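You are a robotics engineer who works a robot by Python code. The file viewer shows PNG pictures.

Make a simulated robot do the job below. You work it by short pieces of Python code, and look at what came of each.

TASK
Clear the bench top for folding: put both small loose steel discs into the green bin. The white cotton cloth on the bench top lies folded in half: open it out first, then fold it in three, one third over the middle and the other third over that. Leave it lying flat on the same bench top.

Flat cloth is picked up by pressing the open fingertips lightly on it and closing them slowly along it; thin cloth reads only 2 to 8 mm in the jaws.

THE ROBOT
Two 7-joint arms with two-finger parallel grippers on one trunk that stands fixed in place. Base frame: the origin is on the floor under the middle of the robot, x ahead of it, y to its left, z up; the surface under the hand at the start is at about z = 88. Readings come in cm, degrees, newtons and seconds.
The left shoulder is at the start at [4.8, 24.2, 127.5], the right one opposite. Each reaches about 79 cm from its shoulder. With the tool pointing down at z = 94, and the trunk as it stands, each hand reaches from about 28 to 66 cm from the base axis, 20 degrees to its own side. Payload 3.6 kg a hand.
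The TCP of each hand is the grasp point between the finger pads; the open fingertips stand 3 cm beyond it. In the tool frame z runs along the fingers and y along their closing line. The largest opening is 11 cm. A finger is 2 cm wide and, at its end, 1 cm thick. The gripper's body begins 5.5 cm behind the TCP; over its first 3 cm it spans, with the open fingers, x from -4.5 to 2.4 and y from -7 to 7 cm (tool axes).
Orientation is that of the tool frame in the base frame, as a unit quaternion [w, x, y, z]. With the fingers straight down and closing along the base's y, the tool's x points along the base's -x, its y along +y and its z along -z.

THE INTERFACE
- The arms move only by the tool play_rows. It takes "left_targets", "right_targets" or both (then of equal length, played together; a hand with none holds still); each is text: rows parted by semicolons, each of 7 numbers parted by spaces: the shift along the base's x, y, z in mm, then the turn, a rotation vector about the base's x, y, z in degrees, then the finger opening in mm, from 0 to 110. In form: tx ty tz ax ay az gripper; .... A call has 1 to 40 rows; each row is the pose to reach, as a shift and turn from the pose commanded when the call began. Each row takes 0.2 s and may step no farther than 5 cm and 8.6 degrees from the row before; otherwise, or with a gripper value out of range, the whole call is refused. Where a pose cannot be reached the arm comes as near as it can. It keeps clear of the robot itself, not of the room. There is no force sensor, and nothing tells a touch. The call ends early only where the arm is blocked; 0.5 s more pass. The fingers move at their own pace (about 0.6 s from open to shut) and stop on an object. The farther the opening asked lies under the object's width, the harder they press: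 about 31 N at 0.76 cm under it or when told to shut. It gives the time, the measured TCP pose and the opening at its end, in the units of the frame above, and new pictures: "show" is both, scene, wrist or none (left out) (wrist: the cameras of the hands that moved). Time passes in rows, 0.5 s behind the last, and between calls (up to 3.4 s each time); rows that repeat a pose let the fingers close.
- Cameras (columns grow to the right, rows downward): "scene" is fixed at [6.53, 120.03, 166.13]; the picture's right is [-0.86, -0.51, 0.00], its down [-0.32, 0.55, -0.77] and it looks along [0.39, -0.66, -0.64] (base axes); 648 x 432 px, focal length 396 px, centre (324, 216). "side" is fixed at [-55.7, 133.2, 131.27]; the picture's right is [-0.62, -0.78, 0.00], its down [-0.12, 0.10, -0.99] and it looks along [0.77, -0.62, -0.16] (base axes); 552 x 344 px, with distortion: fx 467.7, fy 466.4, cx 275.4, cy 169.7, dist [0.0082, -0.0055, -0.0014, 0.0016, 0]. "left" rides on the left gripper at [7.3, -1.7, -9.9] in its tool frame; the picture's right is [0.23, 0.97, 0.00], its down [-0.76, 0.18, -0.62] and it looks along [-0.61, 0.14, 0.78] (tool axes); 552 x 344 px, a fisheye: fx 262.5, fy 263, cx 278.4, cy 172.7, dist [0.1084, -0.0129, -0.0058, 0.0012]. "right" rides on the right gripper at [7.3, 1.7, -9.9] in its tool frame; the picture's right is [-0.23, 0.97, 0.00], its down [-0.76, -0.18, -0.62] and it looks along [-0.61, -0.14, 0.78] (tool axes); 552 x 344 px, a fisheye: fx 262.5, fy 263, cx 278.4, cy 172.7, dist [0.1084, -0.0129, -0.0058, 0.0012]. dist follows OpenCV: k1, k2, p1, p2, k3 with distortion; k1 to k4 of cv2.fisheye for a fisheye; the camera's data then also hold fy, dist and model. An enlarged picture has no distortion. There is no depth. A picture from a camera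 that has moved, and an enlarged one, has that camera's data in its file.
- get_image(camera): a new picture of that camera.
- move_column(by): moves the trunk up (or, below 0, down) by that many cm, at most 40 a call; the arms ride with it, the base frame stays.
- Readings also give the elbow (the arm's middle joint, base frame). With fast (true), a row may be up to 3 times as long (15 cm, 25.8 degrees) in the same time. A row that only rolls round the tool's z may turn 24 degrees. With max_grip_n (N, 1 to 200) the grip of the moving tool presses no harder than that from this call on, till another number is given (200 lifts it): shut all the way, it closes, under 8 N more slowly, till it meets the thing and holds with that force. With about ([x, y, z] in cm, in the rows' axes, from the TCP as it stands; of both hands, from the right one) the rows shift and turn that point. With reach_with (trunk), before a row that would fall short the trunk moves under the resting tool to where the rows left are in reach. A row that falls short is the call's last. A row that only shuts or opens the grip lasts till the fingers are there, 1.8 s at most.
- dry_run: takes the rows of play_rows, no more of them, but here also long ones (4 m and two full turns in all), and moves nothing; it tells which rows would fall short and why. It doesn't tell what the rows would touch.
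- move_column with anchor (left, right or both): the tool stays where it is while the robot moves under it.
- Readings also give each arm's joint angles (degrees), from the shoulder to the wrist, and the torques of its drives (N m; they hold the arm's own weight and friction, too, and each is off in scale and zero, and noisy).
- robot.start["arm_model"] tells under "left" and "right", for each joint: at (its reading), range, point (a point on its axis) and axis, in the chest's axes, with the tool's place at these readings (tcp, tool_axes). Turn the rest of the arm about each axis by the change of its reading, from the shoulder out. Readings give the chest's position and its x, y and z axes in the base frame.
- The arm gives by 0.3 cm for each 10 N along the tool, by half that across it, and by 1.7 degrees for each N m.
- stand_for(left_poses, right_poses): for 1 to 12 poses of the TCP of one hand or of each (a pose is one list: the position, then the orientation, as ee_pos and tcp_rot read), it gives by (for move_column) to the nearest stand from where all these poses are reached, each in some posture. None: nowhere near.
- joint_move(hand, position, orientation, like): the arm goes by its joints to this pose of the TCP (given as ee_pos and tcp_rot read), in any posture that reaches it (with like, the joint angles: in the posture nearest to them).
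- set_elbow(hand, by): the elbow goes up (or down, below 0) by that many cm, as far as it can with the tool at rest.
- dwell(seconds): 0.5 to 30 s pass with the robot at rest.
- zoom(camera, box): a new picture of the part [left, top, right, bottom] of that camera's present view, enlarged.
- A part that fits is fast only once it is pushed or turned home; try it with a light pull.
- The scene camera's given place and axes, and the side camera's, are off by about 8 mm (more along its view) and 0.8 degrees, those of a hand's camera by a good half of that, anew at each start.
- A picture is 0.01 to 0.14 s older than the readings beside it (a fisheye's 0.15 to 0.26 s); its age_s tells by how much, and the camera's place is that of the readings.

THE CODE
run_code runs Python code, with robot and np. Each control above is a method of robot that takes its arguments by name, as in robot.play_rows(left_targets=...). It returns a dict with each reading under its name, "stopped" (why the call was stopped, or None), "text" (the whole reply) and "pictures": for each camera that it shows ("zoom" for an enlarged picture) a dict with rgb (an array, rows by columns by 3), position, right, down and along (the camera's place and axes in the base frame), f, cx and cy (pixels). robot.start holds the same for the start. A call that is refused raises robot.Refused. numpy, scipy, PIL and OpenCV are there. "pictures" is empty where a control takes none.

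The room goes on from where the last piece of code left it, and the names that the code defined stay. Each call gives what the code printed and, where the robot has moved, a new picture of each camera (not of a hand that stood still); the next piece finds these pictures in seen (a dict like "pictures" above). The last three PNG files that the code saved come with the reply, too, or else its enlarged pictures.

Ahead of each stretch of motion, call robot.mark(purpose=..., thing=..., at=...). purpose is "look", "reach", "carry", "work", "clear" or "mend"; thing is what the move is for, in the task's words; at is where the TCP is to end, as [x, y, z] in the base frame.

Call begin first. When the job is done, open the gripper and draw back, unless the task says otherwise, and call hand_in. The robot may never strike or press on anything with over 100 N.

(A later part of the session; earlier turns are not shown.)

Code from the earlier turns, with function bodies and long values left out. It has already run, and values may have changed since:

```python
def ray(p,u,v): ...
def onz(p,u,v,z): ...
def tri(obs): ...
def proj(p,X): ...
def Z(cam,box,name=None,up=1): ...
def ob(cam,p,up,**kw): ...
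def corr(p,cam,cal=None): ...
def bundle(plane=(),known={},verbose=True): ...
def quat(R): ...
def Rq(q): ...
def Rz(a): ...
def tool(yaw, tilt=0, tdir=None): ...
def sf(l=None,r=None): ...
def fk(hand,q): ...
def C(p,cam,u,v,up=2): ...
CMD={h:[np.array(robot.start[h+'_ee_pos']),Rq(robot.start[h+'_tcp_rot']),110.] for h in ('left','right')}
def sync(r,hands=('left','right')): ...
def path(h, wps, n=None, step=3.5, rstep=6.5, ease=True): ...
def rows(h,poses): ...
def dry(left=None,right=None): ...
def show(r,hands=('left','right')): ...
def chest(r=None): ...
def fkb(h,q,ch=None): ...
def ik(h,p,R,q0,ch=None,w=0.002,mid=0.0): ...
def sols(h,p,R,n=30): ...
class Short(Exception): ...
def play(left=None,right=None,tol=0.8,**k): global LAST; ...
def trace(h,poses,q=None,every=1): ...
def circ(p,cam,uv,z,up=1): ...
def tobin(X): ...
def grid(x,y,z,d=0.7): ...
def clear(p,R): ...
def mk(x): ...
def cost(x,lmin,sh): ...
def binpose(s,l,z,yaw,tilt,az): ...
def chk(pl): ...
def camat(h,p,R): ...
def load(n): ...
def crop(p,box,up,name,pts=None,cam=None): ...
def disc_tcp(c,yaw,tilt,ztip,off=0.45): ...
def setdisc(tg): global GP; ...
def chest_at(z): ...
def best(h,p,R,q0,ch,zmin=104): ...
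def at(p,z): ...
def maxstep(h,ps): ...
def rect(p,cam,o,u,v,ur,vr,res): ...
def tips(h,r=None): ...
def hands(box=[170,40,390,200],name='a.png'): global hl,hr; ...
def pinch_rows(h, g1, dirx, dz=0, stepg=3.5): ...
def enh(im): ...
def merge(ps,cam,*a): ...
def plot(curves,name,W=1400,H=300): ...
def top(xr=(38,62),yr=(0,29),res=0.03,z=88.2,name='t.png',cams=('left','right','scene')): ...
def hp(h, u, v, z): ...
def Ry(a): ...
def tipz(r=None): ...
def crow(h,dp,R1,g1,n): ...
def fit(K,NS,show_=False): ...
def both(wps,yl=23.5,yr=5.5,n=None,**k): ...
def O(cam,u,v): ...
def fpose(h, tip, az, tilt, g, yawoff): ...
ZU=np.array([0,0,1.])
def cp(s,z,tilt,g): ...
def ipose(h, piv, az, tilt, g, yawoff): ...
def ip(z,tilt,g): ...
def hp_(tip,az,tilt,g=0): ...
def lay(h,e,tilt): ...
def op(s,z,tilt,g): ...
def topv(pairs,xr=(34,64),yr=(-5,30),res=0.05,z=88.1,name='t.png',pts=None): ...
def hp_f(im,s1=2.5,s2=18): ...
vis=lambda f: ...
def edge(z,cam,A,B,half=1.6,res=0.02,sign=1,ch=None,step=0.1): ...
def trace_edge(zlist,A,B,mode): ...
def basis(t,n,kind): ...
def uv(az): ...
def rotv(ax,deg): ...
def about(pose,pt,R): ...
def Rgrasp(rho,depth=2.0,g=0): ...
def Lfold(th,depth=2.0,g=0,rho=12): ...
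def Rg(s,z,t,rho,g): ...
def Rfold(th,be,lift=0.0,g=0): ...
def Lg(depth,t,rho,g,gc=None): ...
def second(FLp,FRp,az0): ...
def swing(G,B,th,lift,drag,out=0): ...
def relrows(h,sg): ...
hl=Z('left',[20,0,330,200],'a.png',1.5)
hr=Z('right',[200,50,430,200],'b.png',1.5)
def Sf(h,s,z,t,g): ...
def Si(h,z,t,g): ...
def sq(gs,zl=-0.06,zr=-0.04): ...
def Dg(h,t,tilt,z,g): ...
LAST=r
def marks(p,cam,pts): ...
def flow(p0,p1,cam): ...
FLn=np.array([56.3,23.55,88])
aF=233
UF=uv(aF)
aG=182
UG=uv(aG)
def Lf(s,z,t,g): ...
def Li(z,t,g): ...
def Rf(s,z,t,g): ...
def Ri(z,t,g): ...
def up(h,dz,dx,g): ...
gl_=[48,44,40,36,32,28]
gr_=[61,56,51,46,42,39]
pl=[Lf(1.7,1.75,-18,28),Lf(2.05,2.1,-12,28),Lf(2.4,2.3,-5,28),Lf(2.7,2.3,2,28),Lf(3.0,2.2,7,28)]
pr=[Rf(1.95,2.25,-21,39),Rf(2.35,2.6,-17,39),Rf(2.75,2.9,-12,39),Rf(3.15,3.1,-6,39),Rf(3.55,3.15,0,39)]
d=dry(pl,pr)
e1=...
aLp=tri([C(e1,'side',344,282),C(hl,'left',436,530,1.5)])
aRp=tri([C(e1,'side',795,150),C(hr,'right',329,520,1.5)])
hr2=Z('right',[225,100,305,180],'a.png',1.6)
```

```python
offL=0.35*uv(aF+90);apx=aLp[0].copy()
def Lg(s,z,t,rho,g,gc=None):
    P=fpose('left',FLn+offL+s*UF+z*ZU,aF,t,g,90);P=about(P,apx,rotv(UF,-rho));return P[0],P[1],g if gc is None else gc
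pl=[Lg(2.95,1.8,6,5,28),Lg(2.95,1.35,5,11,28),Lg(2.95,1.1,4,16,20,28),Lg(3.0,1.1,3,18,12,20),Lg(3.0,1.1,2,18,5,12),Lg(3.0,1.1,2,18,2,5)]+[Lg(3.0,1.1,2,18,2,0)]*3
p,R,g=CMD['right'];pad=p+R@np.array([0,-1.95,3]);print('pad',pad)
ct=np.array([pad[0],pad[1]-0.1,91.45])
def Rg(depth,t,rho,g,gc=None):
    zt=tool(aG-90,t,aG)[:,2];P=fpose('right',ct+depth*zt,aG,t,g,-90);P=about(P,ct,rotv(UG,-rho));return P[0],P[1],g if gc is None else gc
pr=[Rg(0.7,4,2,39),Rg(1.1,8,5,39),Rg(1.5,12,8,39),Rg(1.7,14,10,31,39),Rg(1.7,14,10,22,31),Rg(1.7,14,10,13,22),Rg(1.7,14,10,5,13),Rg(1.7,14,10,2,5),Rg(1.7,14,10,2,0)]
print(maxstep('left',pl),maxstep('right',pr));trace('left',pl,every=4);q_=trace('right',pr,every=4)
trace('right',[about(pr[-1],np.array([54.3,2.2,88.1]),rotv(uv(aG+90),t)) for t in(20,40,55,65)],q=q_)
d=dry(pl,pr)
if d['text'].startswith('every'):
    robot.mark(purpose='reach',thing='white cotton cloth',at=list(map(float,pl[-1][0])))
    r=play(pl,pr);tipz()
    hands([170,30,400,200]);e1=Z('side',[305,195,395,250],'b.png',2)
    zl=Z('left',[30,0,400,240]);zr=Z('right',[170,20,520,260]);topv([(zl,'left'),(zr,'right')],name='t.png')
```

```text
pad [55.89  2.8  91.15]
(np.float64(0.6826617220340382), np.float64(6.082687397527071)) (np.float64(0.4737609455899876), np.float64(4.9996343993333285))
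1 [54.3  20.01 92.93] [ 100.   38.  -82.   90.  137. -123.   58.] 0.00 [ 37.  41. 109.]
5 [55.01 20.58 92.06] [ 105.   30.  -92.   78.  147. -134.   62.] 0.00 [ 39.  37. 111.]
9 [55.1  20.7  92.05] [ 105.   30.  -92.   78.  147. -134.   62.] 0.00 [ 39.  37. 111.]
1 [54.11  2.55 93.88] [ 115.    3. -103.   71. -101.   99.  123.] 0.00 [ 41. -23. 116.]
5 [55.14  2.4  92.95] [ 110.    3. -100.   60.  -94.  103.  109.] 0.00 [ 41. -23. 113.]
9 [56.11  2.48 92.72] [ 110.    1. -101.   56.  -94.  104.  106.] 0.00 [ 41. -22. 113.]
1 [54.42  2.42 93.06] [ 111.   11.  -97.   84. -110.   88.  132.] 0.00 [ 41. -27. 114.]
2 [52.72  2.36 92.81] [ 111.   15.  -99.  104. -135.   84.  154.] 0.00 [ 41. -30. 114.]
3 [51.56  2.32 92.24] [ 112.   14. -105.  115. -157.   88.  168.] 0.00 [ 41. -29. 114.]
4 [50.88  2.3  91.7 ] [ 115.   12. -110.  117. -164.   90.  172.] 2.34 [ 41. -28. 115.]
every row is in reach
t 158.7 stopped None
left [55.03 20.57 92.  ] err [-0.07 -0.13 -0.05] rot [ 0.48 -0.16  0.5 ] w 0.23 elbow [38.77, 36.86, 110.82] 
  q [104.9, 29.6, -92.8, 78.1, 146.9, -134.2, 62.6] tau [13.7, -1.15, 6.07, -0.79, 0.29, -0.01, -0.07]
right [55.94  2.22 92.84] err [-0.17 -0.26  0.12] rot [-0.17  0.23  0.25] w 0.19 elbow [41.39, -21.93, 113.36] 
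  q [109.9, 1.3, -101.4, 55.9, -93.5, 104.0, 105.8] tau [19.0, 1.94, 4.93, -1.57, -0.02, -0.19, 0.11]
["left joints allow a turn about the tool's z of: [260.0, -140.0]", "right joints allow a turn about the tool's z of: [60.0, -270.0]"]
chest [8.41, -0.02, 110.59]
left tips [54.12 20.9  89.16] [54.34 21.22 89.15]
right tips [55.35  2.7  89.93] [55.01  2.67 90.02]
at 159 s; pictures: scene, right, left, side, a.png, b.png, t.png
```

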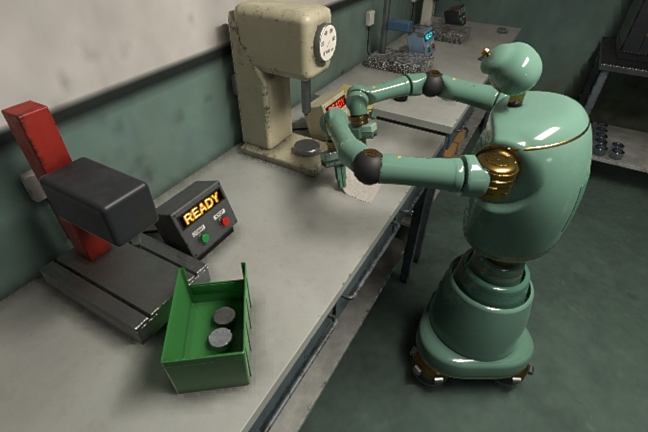

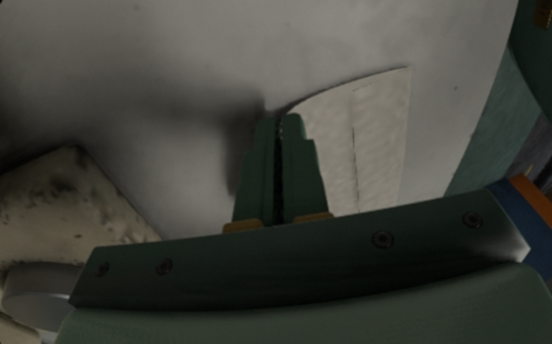

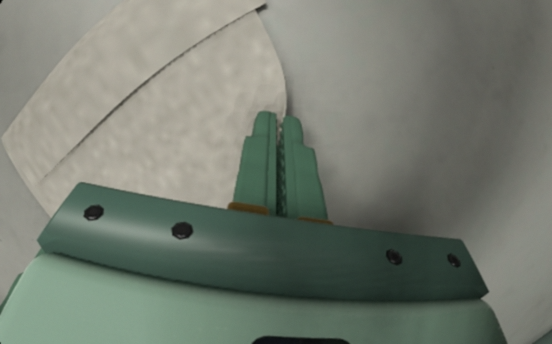

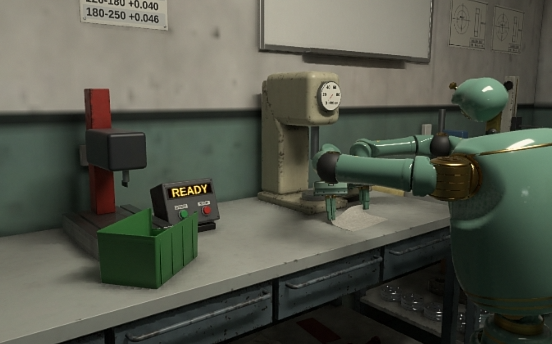

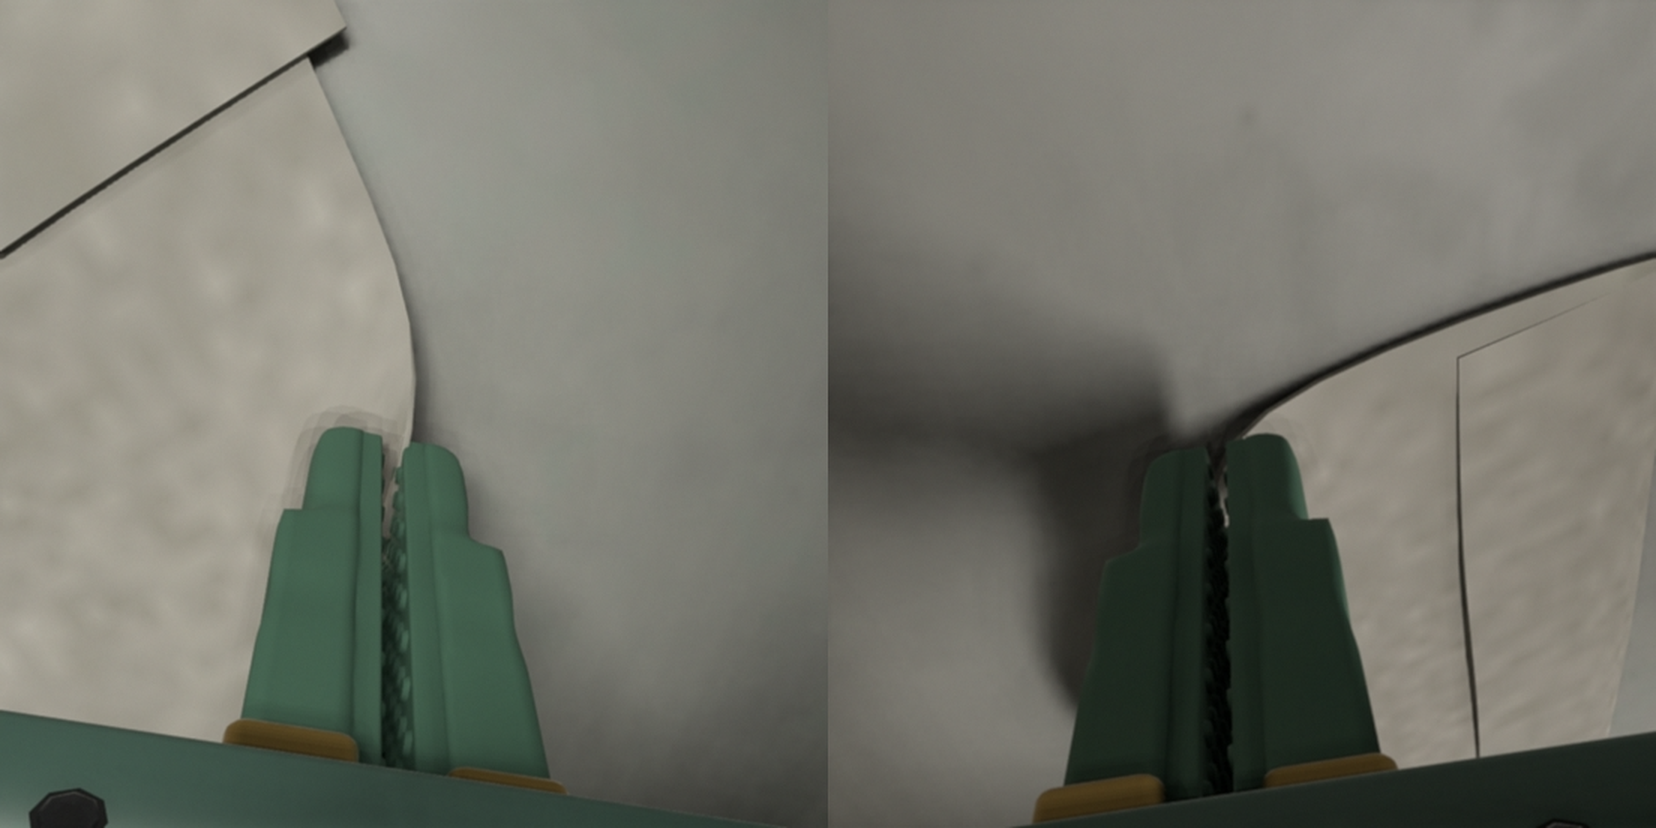

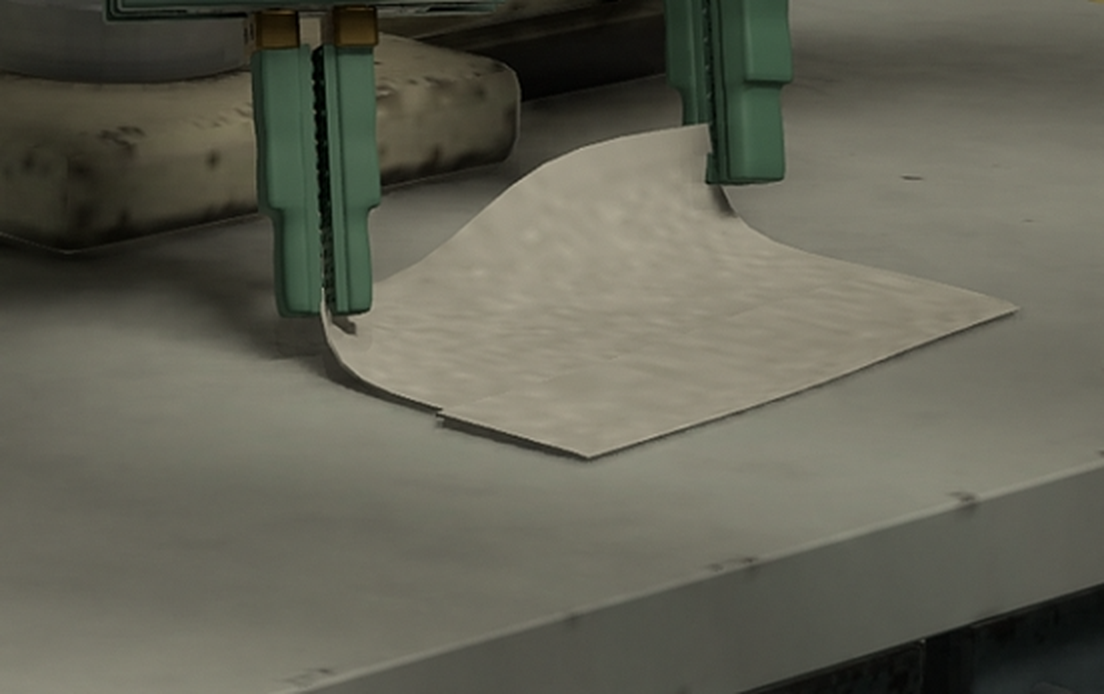

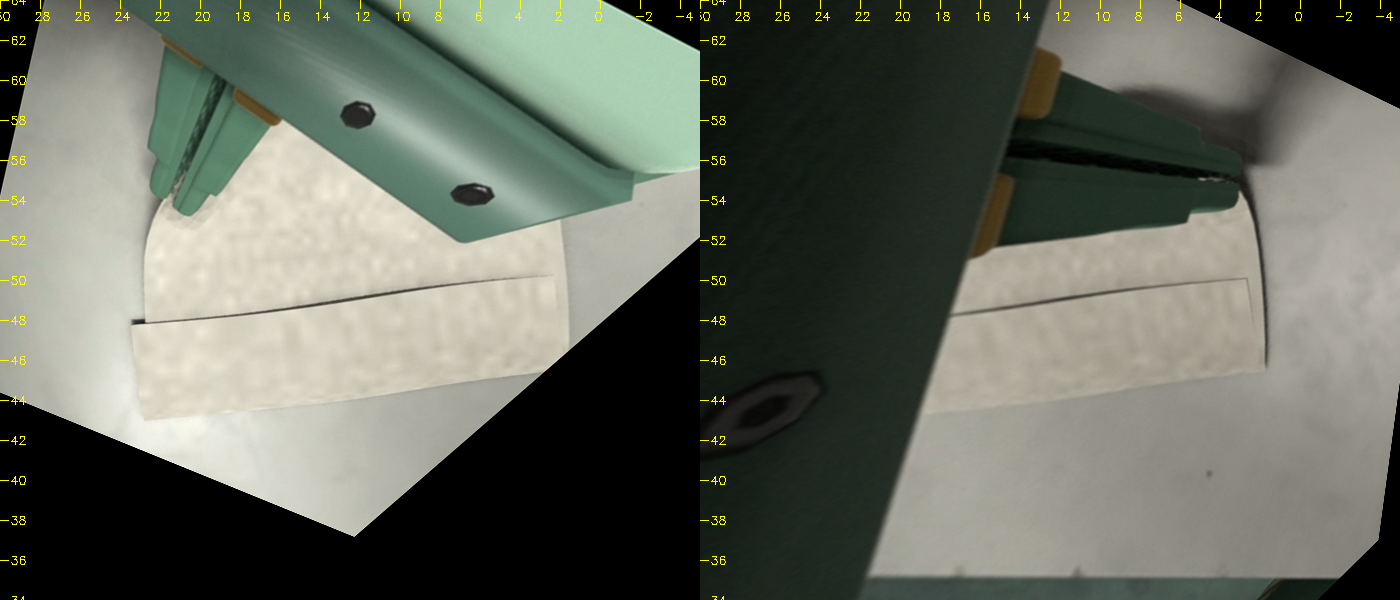

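```python
s2=Z('side',[321,208,351,238],'b.png',2.2);hl2=Z('left',[235,0,335,150],'a.png',2);sc=Z('scene',[325,165,385,210],'c.png',1.8)
```

```text
at 159 s; pictures: b.png, a.png, c.png
```

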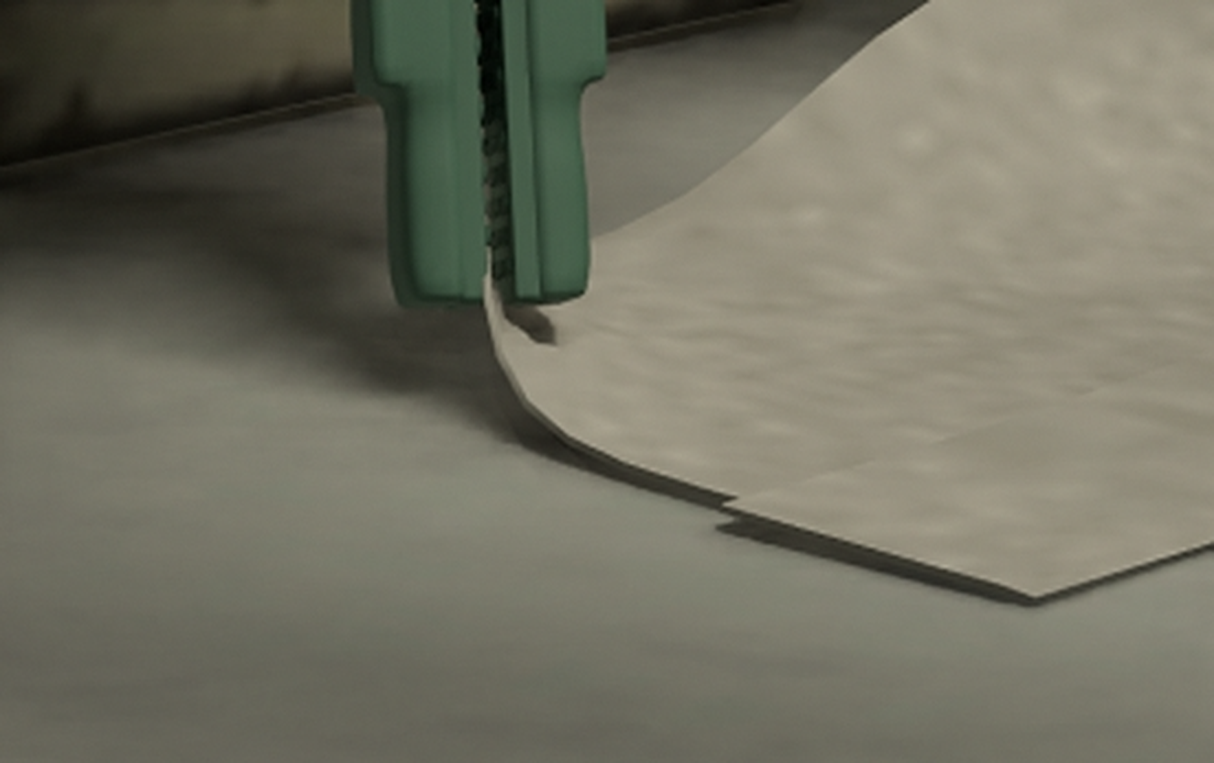

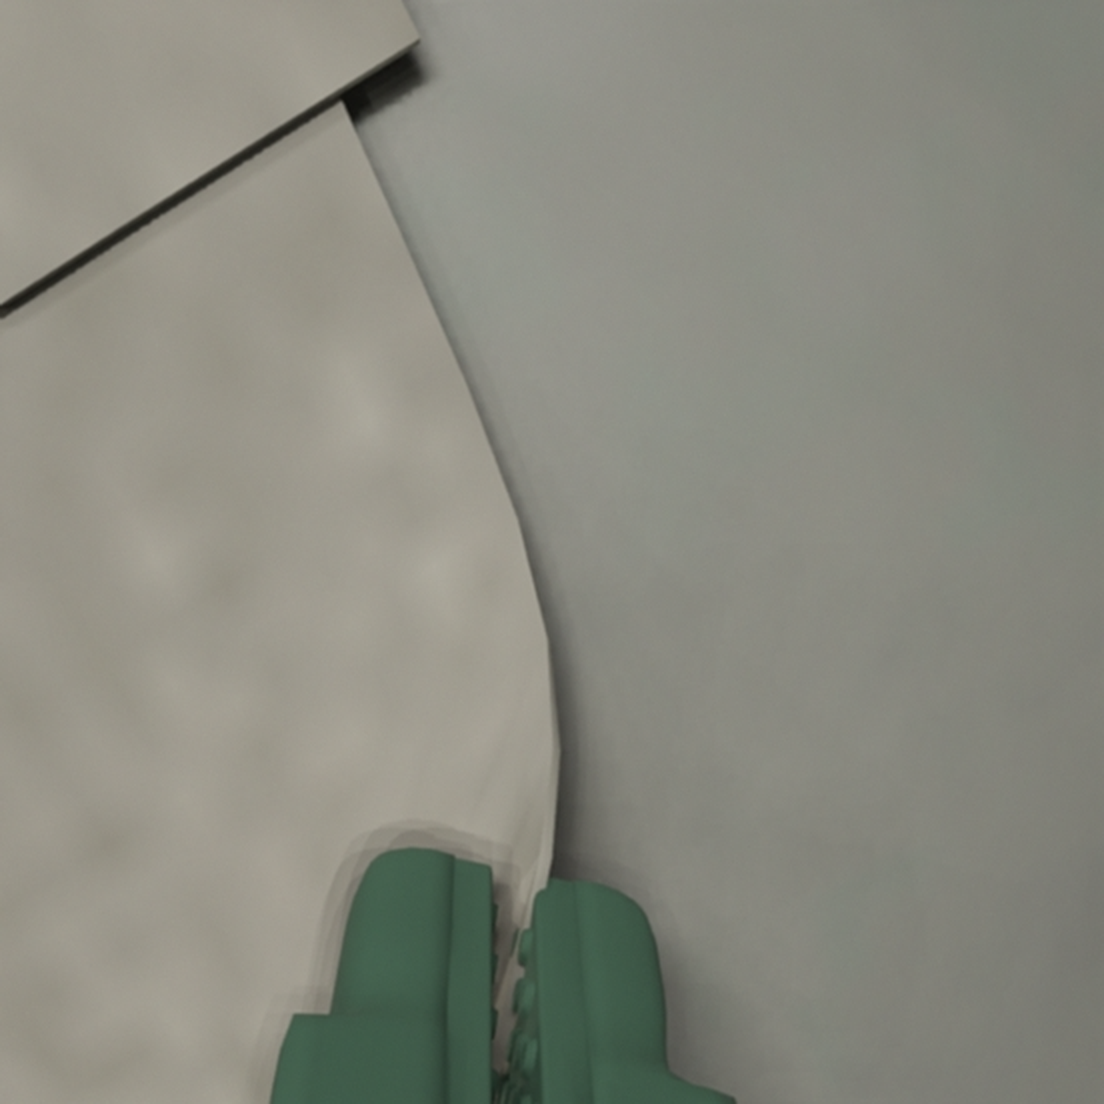

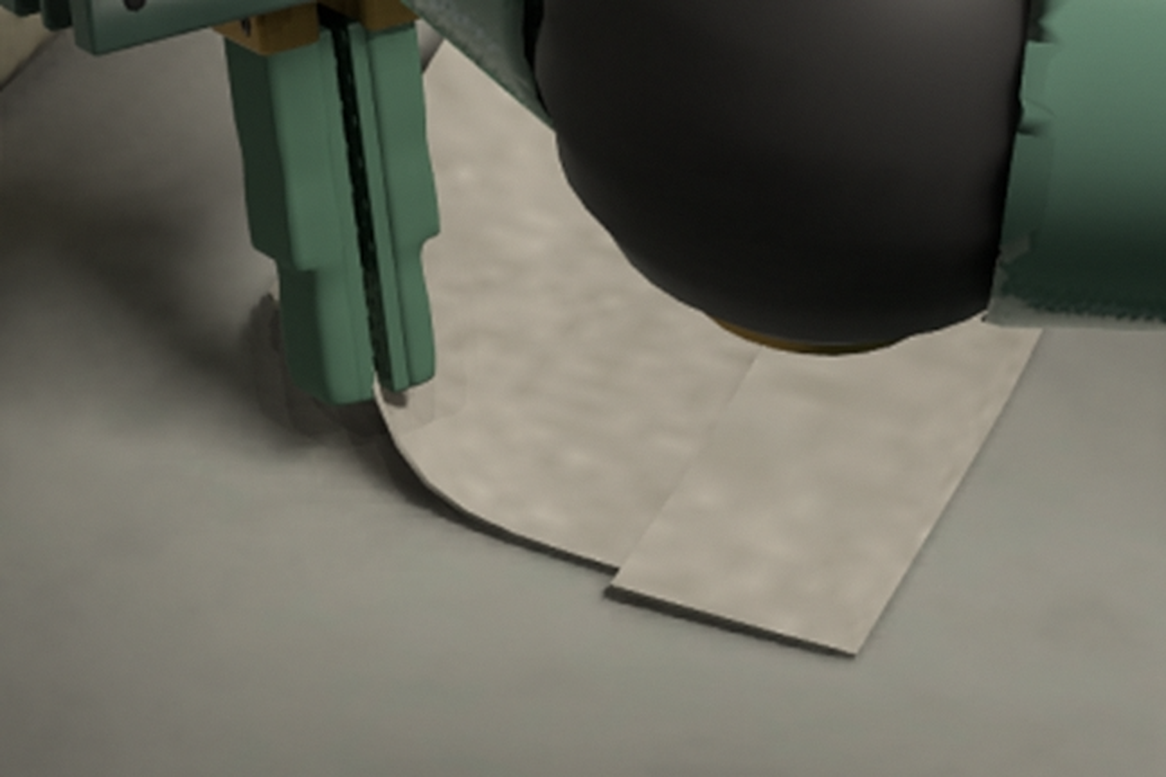

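```python
for a,b in[((570,437),(548,637)),((527,403),(560,750)),((497,357),(553,865))]: print(tri([C(s2,'side',*a,2.2),C(hl2,'left',*b,2)]))
D0=tri([C(s2,'side',570,437,2.2),C(hl2,'left',548,637,2)])[0];D0[2]=88.1
D4=np.array([54.65,2.4,88.1]);E1=np.array([57.3,17.7,88.1])
hinge=(D4-D0)/np.linalg.norm(D4-D0);nf=np.cross(hinge,ZU);dg=(E1-D0)/np.linalg.norm(E1-D0);print(hinge,nf,dg)
GL=tuple(CMD['left']);GR=tuple(CMD['right']);apxL=np.array([54.6,20.85,90.7])
def Lfold(th,be,lift,drag):
    Rm=rotv(hinge,th)@rotv(dg,be-90);p,R,_=about(GL,D0,Rm);a=Rm@(apxL-D0);return p+lift*a/np.linalg.norm(a)+drag*nf,R,0
for th,be in[(0,90),(45,45),(90,0),(125,0)]:
    p,R,g=Lfold(th,be,0,0);Rm=rotv(hinge,th)@rotv(dg,be-90);print(th,p.round(1),R[:,2].round(2),R[:,1].round(2),(D0+Rm@(apxL-D0)).round(1),(D0+Rm@(E1-D0)).round(1))
thL=[6,15,25,35,45,55,64,73,81,89,96,103,110,117,122,125];beL=[84,75,65,55,45,35,26,18,11,6,3,1,0,0,0,0]
thR=[0,0,0,0,1,2,4,7,11,16,22,29,36,42,47,49]
pl=[Lfold(a,b,0.45*min(1,a/50),0.5*max(0,(a-90)/35)) for a,b in zip(thL,beL)]
pr=[]
for a,t in zip(thL,thR):
    p,R,g=about(GR,D4,rotv(hinge,t)@Rz(4*min(1,a/80)));pr.append((p-0.3*min(1,a/50)*R[:,2]+0.5*max(0,(a-90)/35)*nf,R,0))
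print(maxstep('left',pl),maxstep('right',pr));trace('left',pl,every=3);trace('right',pr,every=3);d=dry(pl,pr)
```

```text
(array([51.9 , 22.43, 88.16]), [0.36, 0.36])
(array([52.83, 22.2 , 88.38]), [0.29, 0.29])
(array([53.69, 21.8 , 88.75]), [0.22, 0.22])
[ 0.14 -0.99  0.  ] [-0.99 -0.14  0.  ] [ 0.75 -0.66  0.  ]
0 [55.1 20.7 92.1] [-0.27  0.16 -0.95] [ 0.59  0.8  -0.03] [54.6 20.8 90.7] [57.3 17.7 88.1]
45 [53.8 22.2 93.1] [-0.04 -0.24 -0.97] [ 0.76  0.62 -0.19] [53.6 21.8 91.7] [55.9 17.5 91.4]
90 [52.7 22.5 93.4] [-0.   -0.4  -0.92] [ 0.98  0.18 -0.08] [52.6 21.9 92.1] [52.6 17.1 92.8]
125 [49.5 22.  92.9] [ 0.53 -0.32 -0.78] [0.85 0.16 0.51] [50.2 21.6 91.7] [50.  16.7 92. ]
(np.float64(0.8075799395491787), np.float64(6.99999999999999)) (np.float64(0.7263816707275501), np.float64(7.000000000000001))
1 [54.99 20.93 92.3 ] [ 103.   33.  -89.   81.  144. -131.   60.] 0.00 [ 38.  39. 110.]
4 [54.26 21.91 93.25] [  94.   44.  -74.   93.  134. -118.   43.] 0.00 [ 34.  44. 107.]
7 [53.45 22.46 93.71] [  85.   50.  -62.   99.  131. -110.   21.] 0.00 [ 31.  47. 105.]
10 [52.44 22.39 93.9 ] [  79.   53.  -56.  105.  125. -106.    6.] 0.00 [ 30.  48. 103.]
13 [50.5  22.08 93.81] [ 71.  59. -51. 121. 108. -95.   1.] 0.00 [ 26.  50. 102.]
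16 [48.86 21.86 93.32] [ 62.  65. -48. 134.  86. -84.   1.] 0.00 [ 23.  51. 102.]
1 [56.12  2.48 92.75] [ 110.    1. -101.   56.  -94.  104.  106.] 0.00 [ 41. -22. 113.]
4 [56.16  2.49 92.92] [ 110.    1. -102.   55.  -94.  105.  104.] 0.00 [ 41. -22. 113.]
7 [55.84  2.47 93.1 ] [ 111.    3. -101.   61.  -95.  100.  108.] 0.00 [ 41. -23. 114.]
10 [54.78  2.35 93.24] [ 112.   10.  -99.   79. -103.   89.  123.] 0.00 [ 41. -27. 114.]
13 [52.75  2.07 92.97] [ 113.   16. -100.  103. -126.   78.  148.] 0.00 [ 41. -30. 115.]
16 [51.5   1.9  92.47] [ 112.   18. -104.  114. -146.   79.  162.] 0.00 [ 41. -31. 114.]
every row is in reach
at 159 s; pictures: scene, side
```

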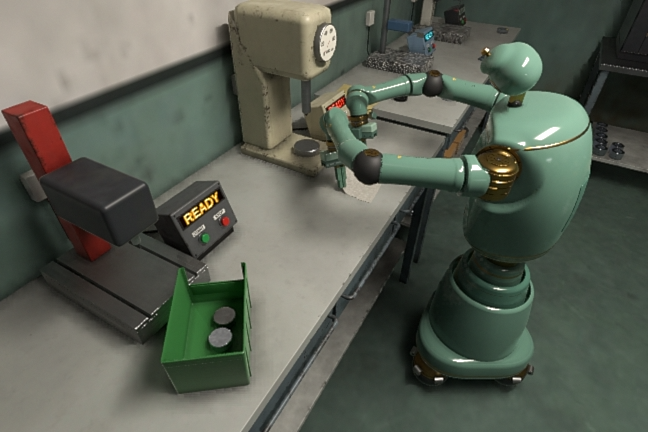

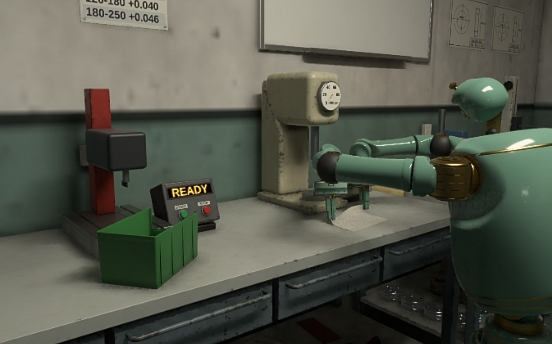

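```python
print(onz(*C(s2,'side',570,437,2.2),88.15),onz(*C(hl2,'left',548,637,2),88.15))
robot.mark(purpose='work',thing='white cotton cloth',at=list(map(float,pl[-1][0])))
r=play(pl,pr);tipz()
hands([130,10,430,230]);e1=Z('side',[315,195,400,250],'b.png',2)
topv([(hl,'left'),(hr,'right')],name='t.png')
```

```text
[51.61 22.22 88.15] [52.16 22.68 88.15]
t 162.5 stopped None
left [48.87 21.78 93.22] err [ 0.01 -0.08 -0.1 ] rot [-0.37 -0.14  0.54] w 0.23 elbow [23.19, 51.23, 101.28] 
  q [60.8, 63.9, -45.7, 134.4, 85.7, -85.5, 2.0] tau [8.11, 4.41, 5.87, 0.27, -0.24, 0.3, -0.13]
right [51.34  1.86 92.6 ] err [-0.16 -0.04  0.13] rot [-0.1   0.2  -0.16] w 0.19 elbow [40.35, -30.68, 115.7] 
  q [116.1, 17.1, -106.9, 114.2, -143.0, 76.0, 165.5] tau [15.06, 1.97, 7.34, -1.65, -0.51, -0.5, 0.01]
["left joints allow a turn about the tool's z of: [170.0, -170.0]", "right joints allow a turn about the tool's z of: [30.0, -360.0]"]
chest [8.33, -0.06, 110.53]
left tips [50.31 20.78 90.78] [50.64 20.84 90.97]
right tips [53.09  2.63 90.28] [52.8   2.58 90.08]
at 162 s; pictures: scene, right, left, side, a.png, b.png, t.png
```

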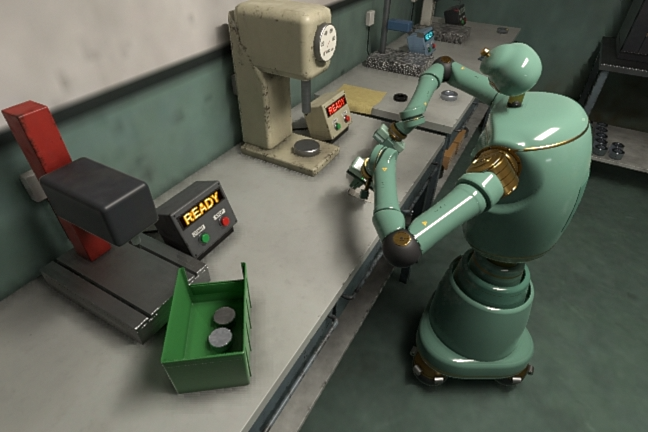

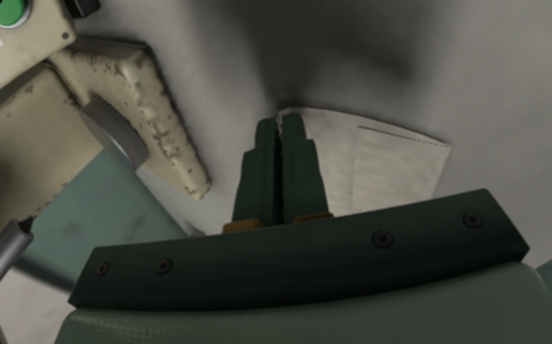

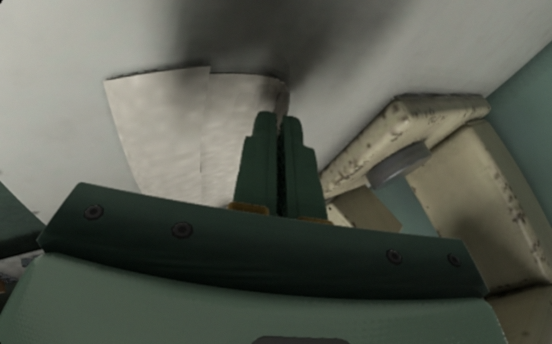

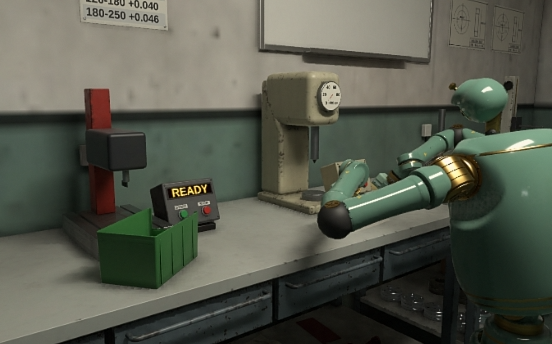

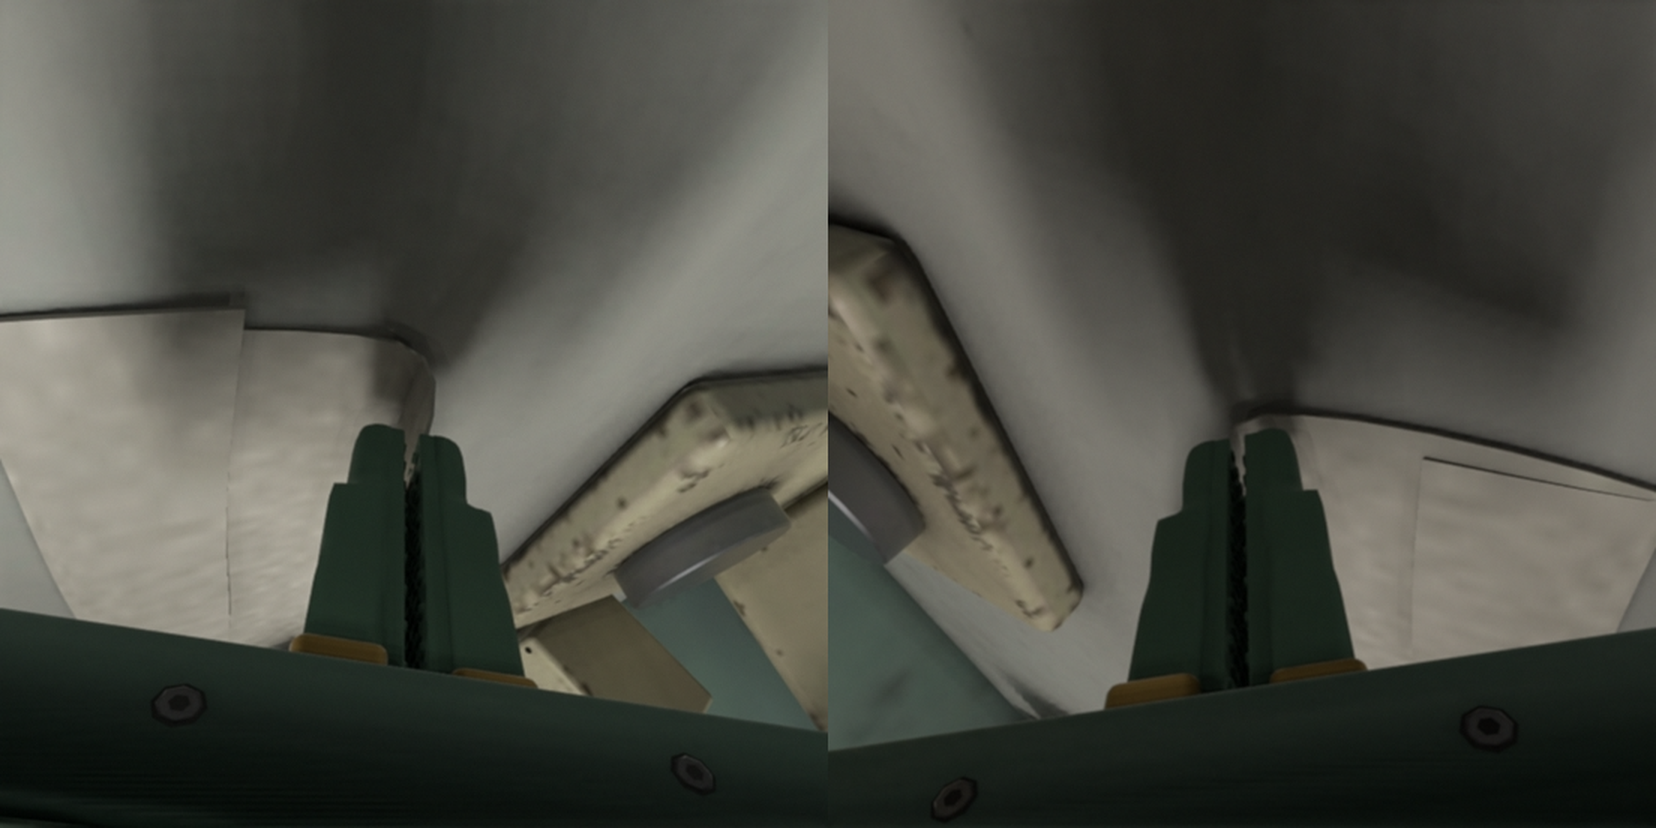

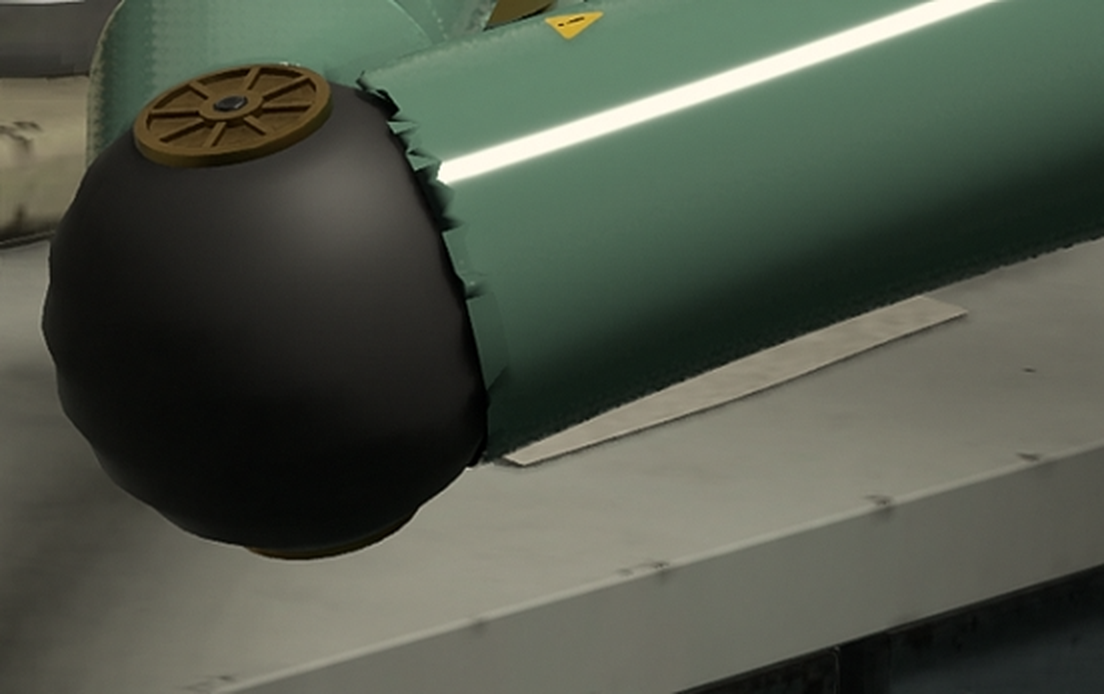

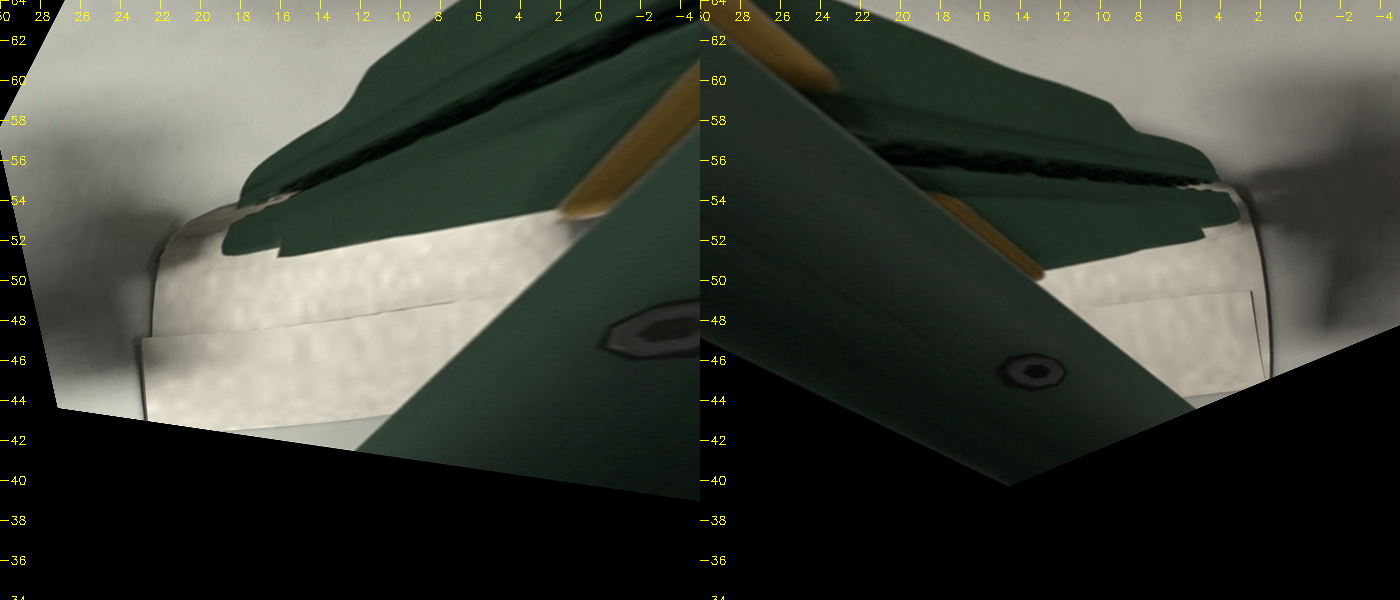

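```python
def relrows(h):
    p,R,_=CMD[h];sg=-np.sign(R[:,1]@nf);tip=p+R@np.array([0,sg*0.1,3]);out=[]
    for dth,fw,up_,g in[(5,0.05,0.15,9),(12,0.15,0.4,17),(19,0.3,0.7,29),(26,0.45,1.0,44),(32,0.4,1.3,60)]:
        R2=rotv(hinge,-dth)@R;t=tip+fw*nf+up_*ZU;out.append((t-R2@np.array([0,sg*g/20,3]),R2,g))
    ps=[(p,R,0)]+out
    print(h,[round(min((a[0]+a[1]@np.array([x,-sg*(b[2]/20+0.8),3]))[2] for x in(1,-1))-88,2) for a,b in zip(ps,ps[1:])])
    return out
rl=relrows('left');rr=relrows('right')
sv={h:list(CMD[h]) for h in CMD};CMD['left']=list(rl[-1]);CMD['right']=list(rr[-1])
pl=rl+path('left',[((47.2,19.9,95),tool(-83),108)],n=4,ease=False)
pr=rr+path('right',[((49.2,4.4,95),tool(97),108)],n=4,ease=False)
CMD.update(sv)
print(maxstep('left',pl),maxstep('right',pr));trace('left',pl,every=3);trace('right',pr,every=3);d=dry(pl,pr)
if d['text'].startswith('every'):
    robot.mark(purpose='clear',thing='white cotton cloth',at=list(map(float,pl[-1][0])))
    r=play(pl,pr);tipz()
    hands([130,20,430,230]);e1=Z('side',[320,200,400,245],'b.png',2)
    topv([(hl,'left'),(hr,'right')],name='t.png')
```

```text
left [np.float64(1.97), np.float64(1.89), np.float64(2.05), np.float64(2.44), np.float64(3.16)]
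right [np.float64(1.2), np.float64(1.06), np.float64(1.14), np.float64(1.41), np.float64(1.98)]
(np.float64(0.7538785232521807), np.float64(7.000000000000003)) (np.float64(0.7355129269075664), np.float64(7.000000000000002))
1 [48.71 21.82 93.44] [ 64.  63. -47. 131.  94. -89.   2.] 0.00 [ 24.  51. 101.]
4 [47.51 21.58 94.59] [  75.   59.  -52.  120.  122. -103.    7.] 0.00 [ 27.  50. 103.]
7 [47.13 20.69 95.08] [  88.   53.  -64.  116.  132. -118.   20.] 0.00 [ 31.  47. 106.]
9 [47.2 19.9 95. ] [  96.   46.  -74.  115.  136. -128.   30.] 0.00 [ 34.  45. 108.]
1 [51.36  1.87 92.59] [ 115.   17. -105.  111. -136.   76.  160.] 0.00 [ 40. -31. 116.]
4 [50.2   1.69 93.68] [ 114.   16.  -99.   98. -111.   83.  140.] 0.00 [ 41. -30. 115.]
7 [49.47  3.01 94.6 ] [ 116.    9. -100.   90. -104.   92.  133.] 0.00 [ 41. -26. 117.]
9 [49.2  4.4 95. ] [ 119.    3. -102.   84. -103.   97.  132.] 0.00 [ 41. -23. 118.]
every row is in reach
t 164.8 stopped None
left [47.25 19.85 94.99] err [ 0.05 -0.05 -0.01] rot [ 0.14 -0.88  0.54] w 10.77 elbow [33.92, 45.03, 108.31] 
  q [96.5, 46.4, -73.8, 115.3, 135.2, -127.8, 31.3] tau [10.77, 0.67, 6.97, -0.43, 0.04, 0.13, -0.13]
right [49.02  4.19 95.1 ] err [-0.18 -0.21  0.1 ] rot [ 0.    0.   -0.19] w 10.76 elbow [40.56, -22.96, 118.01] 
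  q [119.5, 3.3, -102.4, 85.0, -102.0, 96.4, 132.4] tau [16.36, 2.98, 7.04, -1.96, -0.13, -0.25, 0.14]
["left joints allow a turn about the tool's z of: [230.0, -180.0]", "right joints allow a turn about the tool's z of: [40.0, -300.0]"]
chest [8.34, -0.05, 110.53]
left tips [41.88 19.14 91.91] [52.71 20.57 92.08]
right tips [54.44  4.84 92.1 ] [43.6   3.54 92.1 ]
at 165 s; pictures: scene, right, left, side, a.png, b.png, t.png
```

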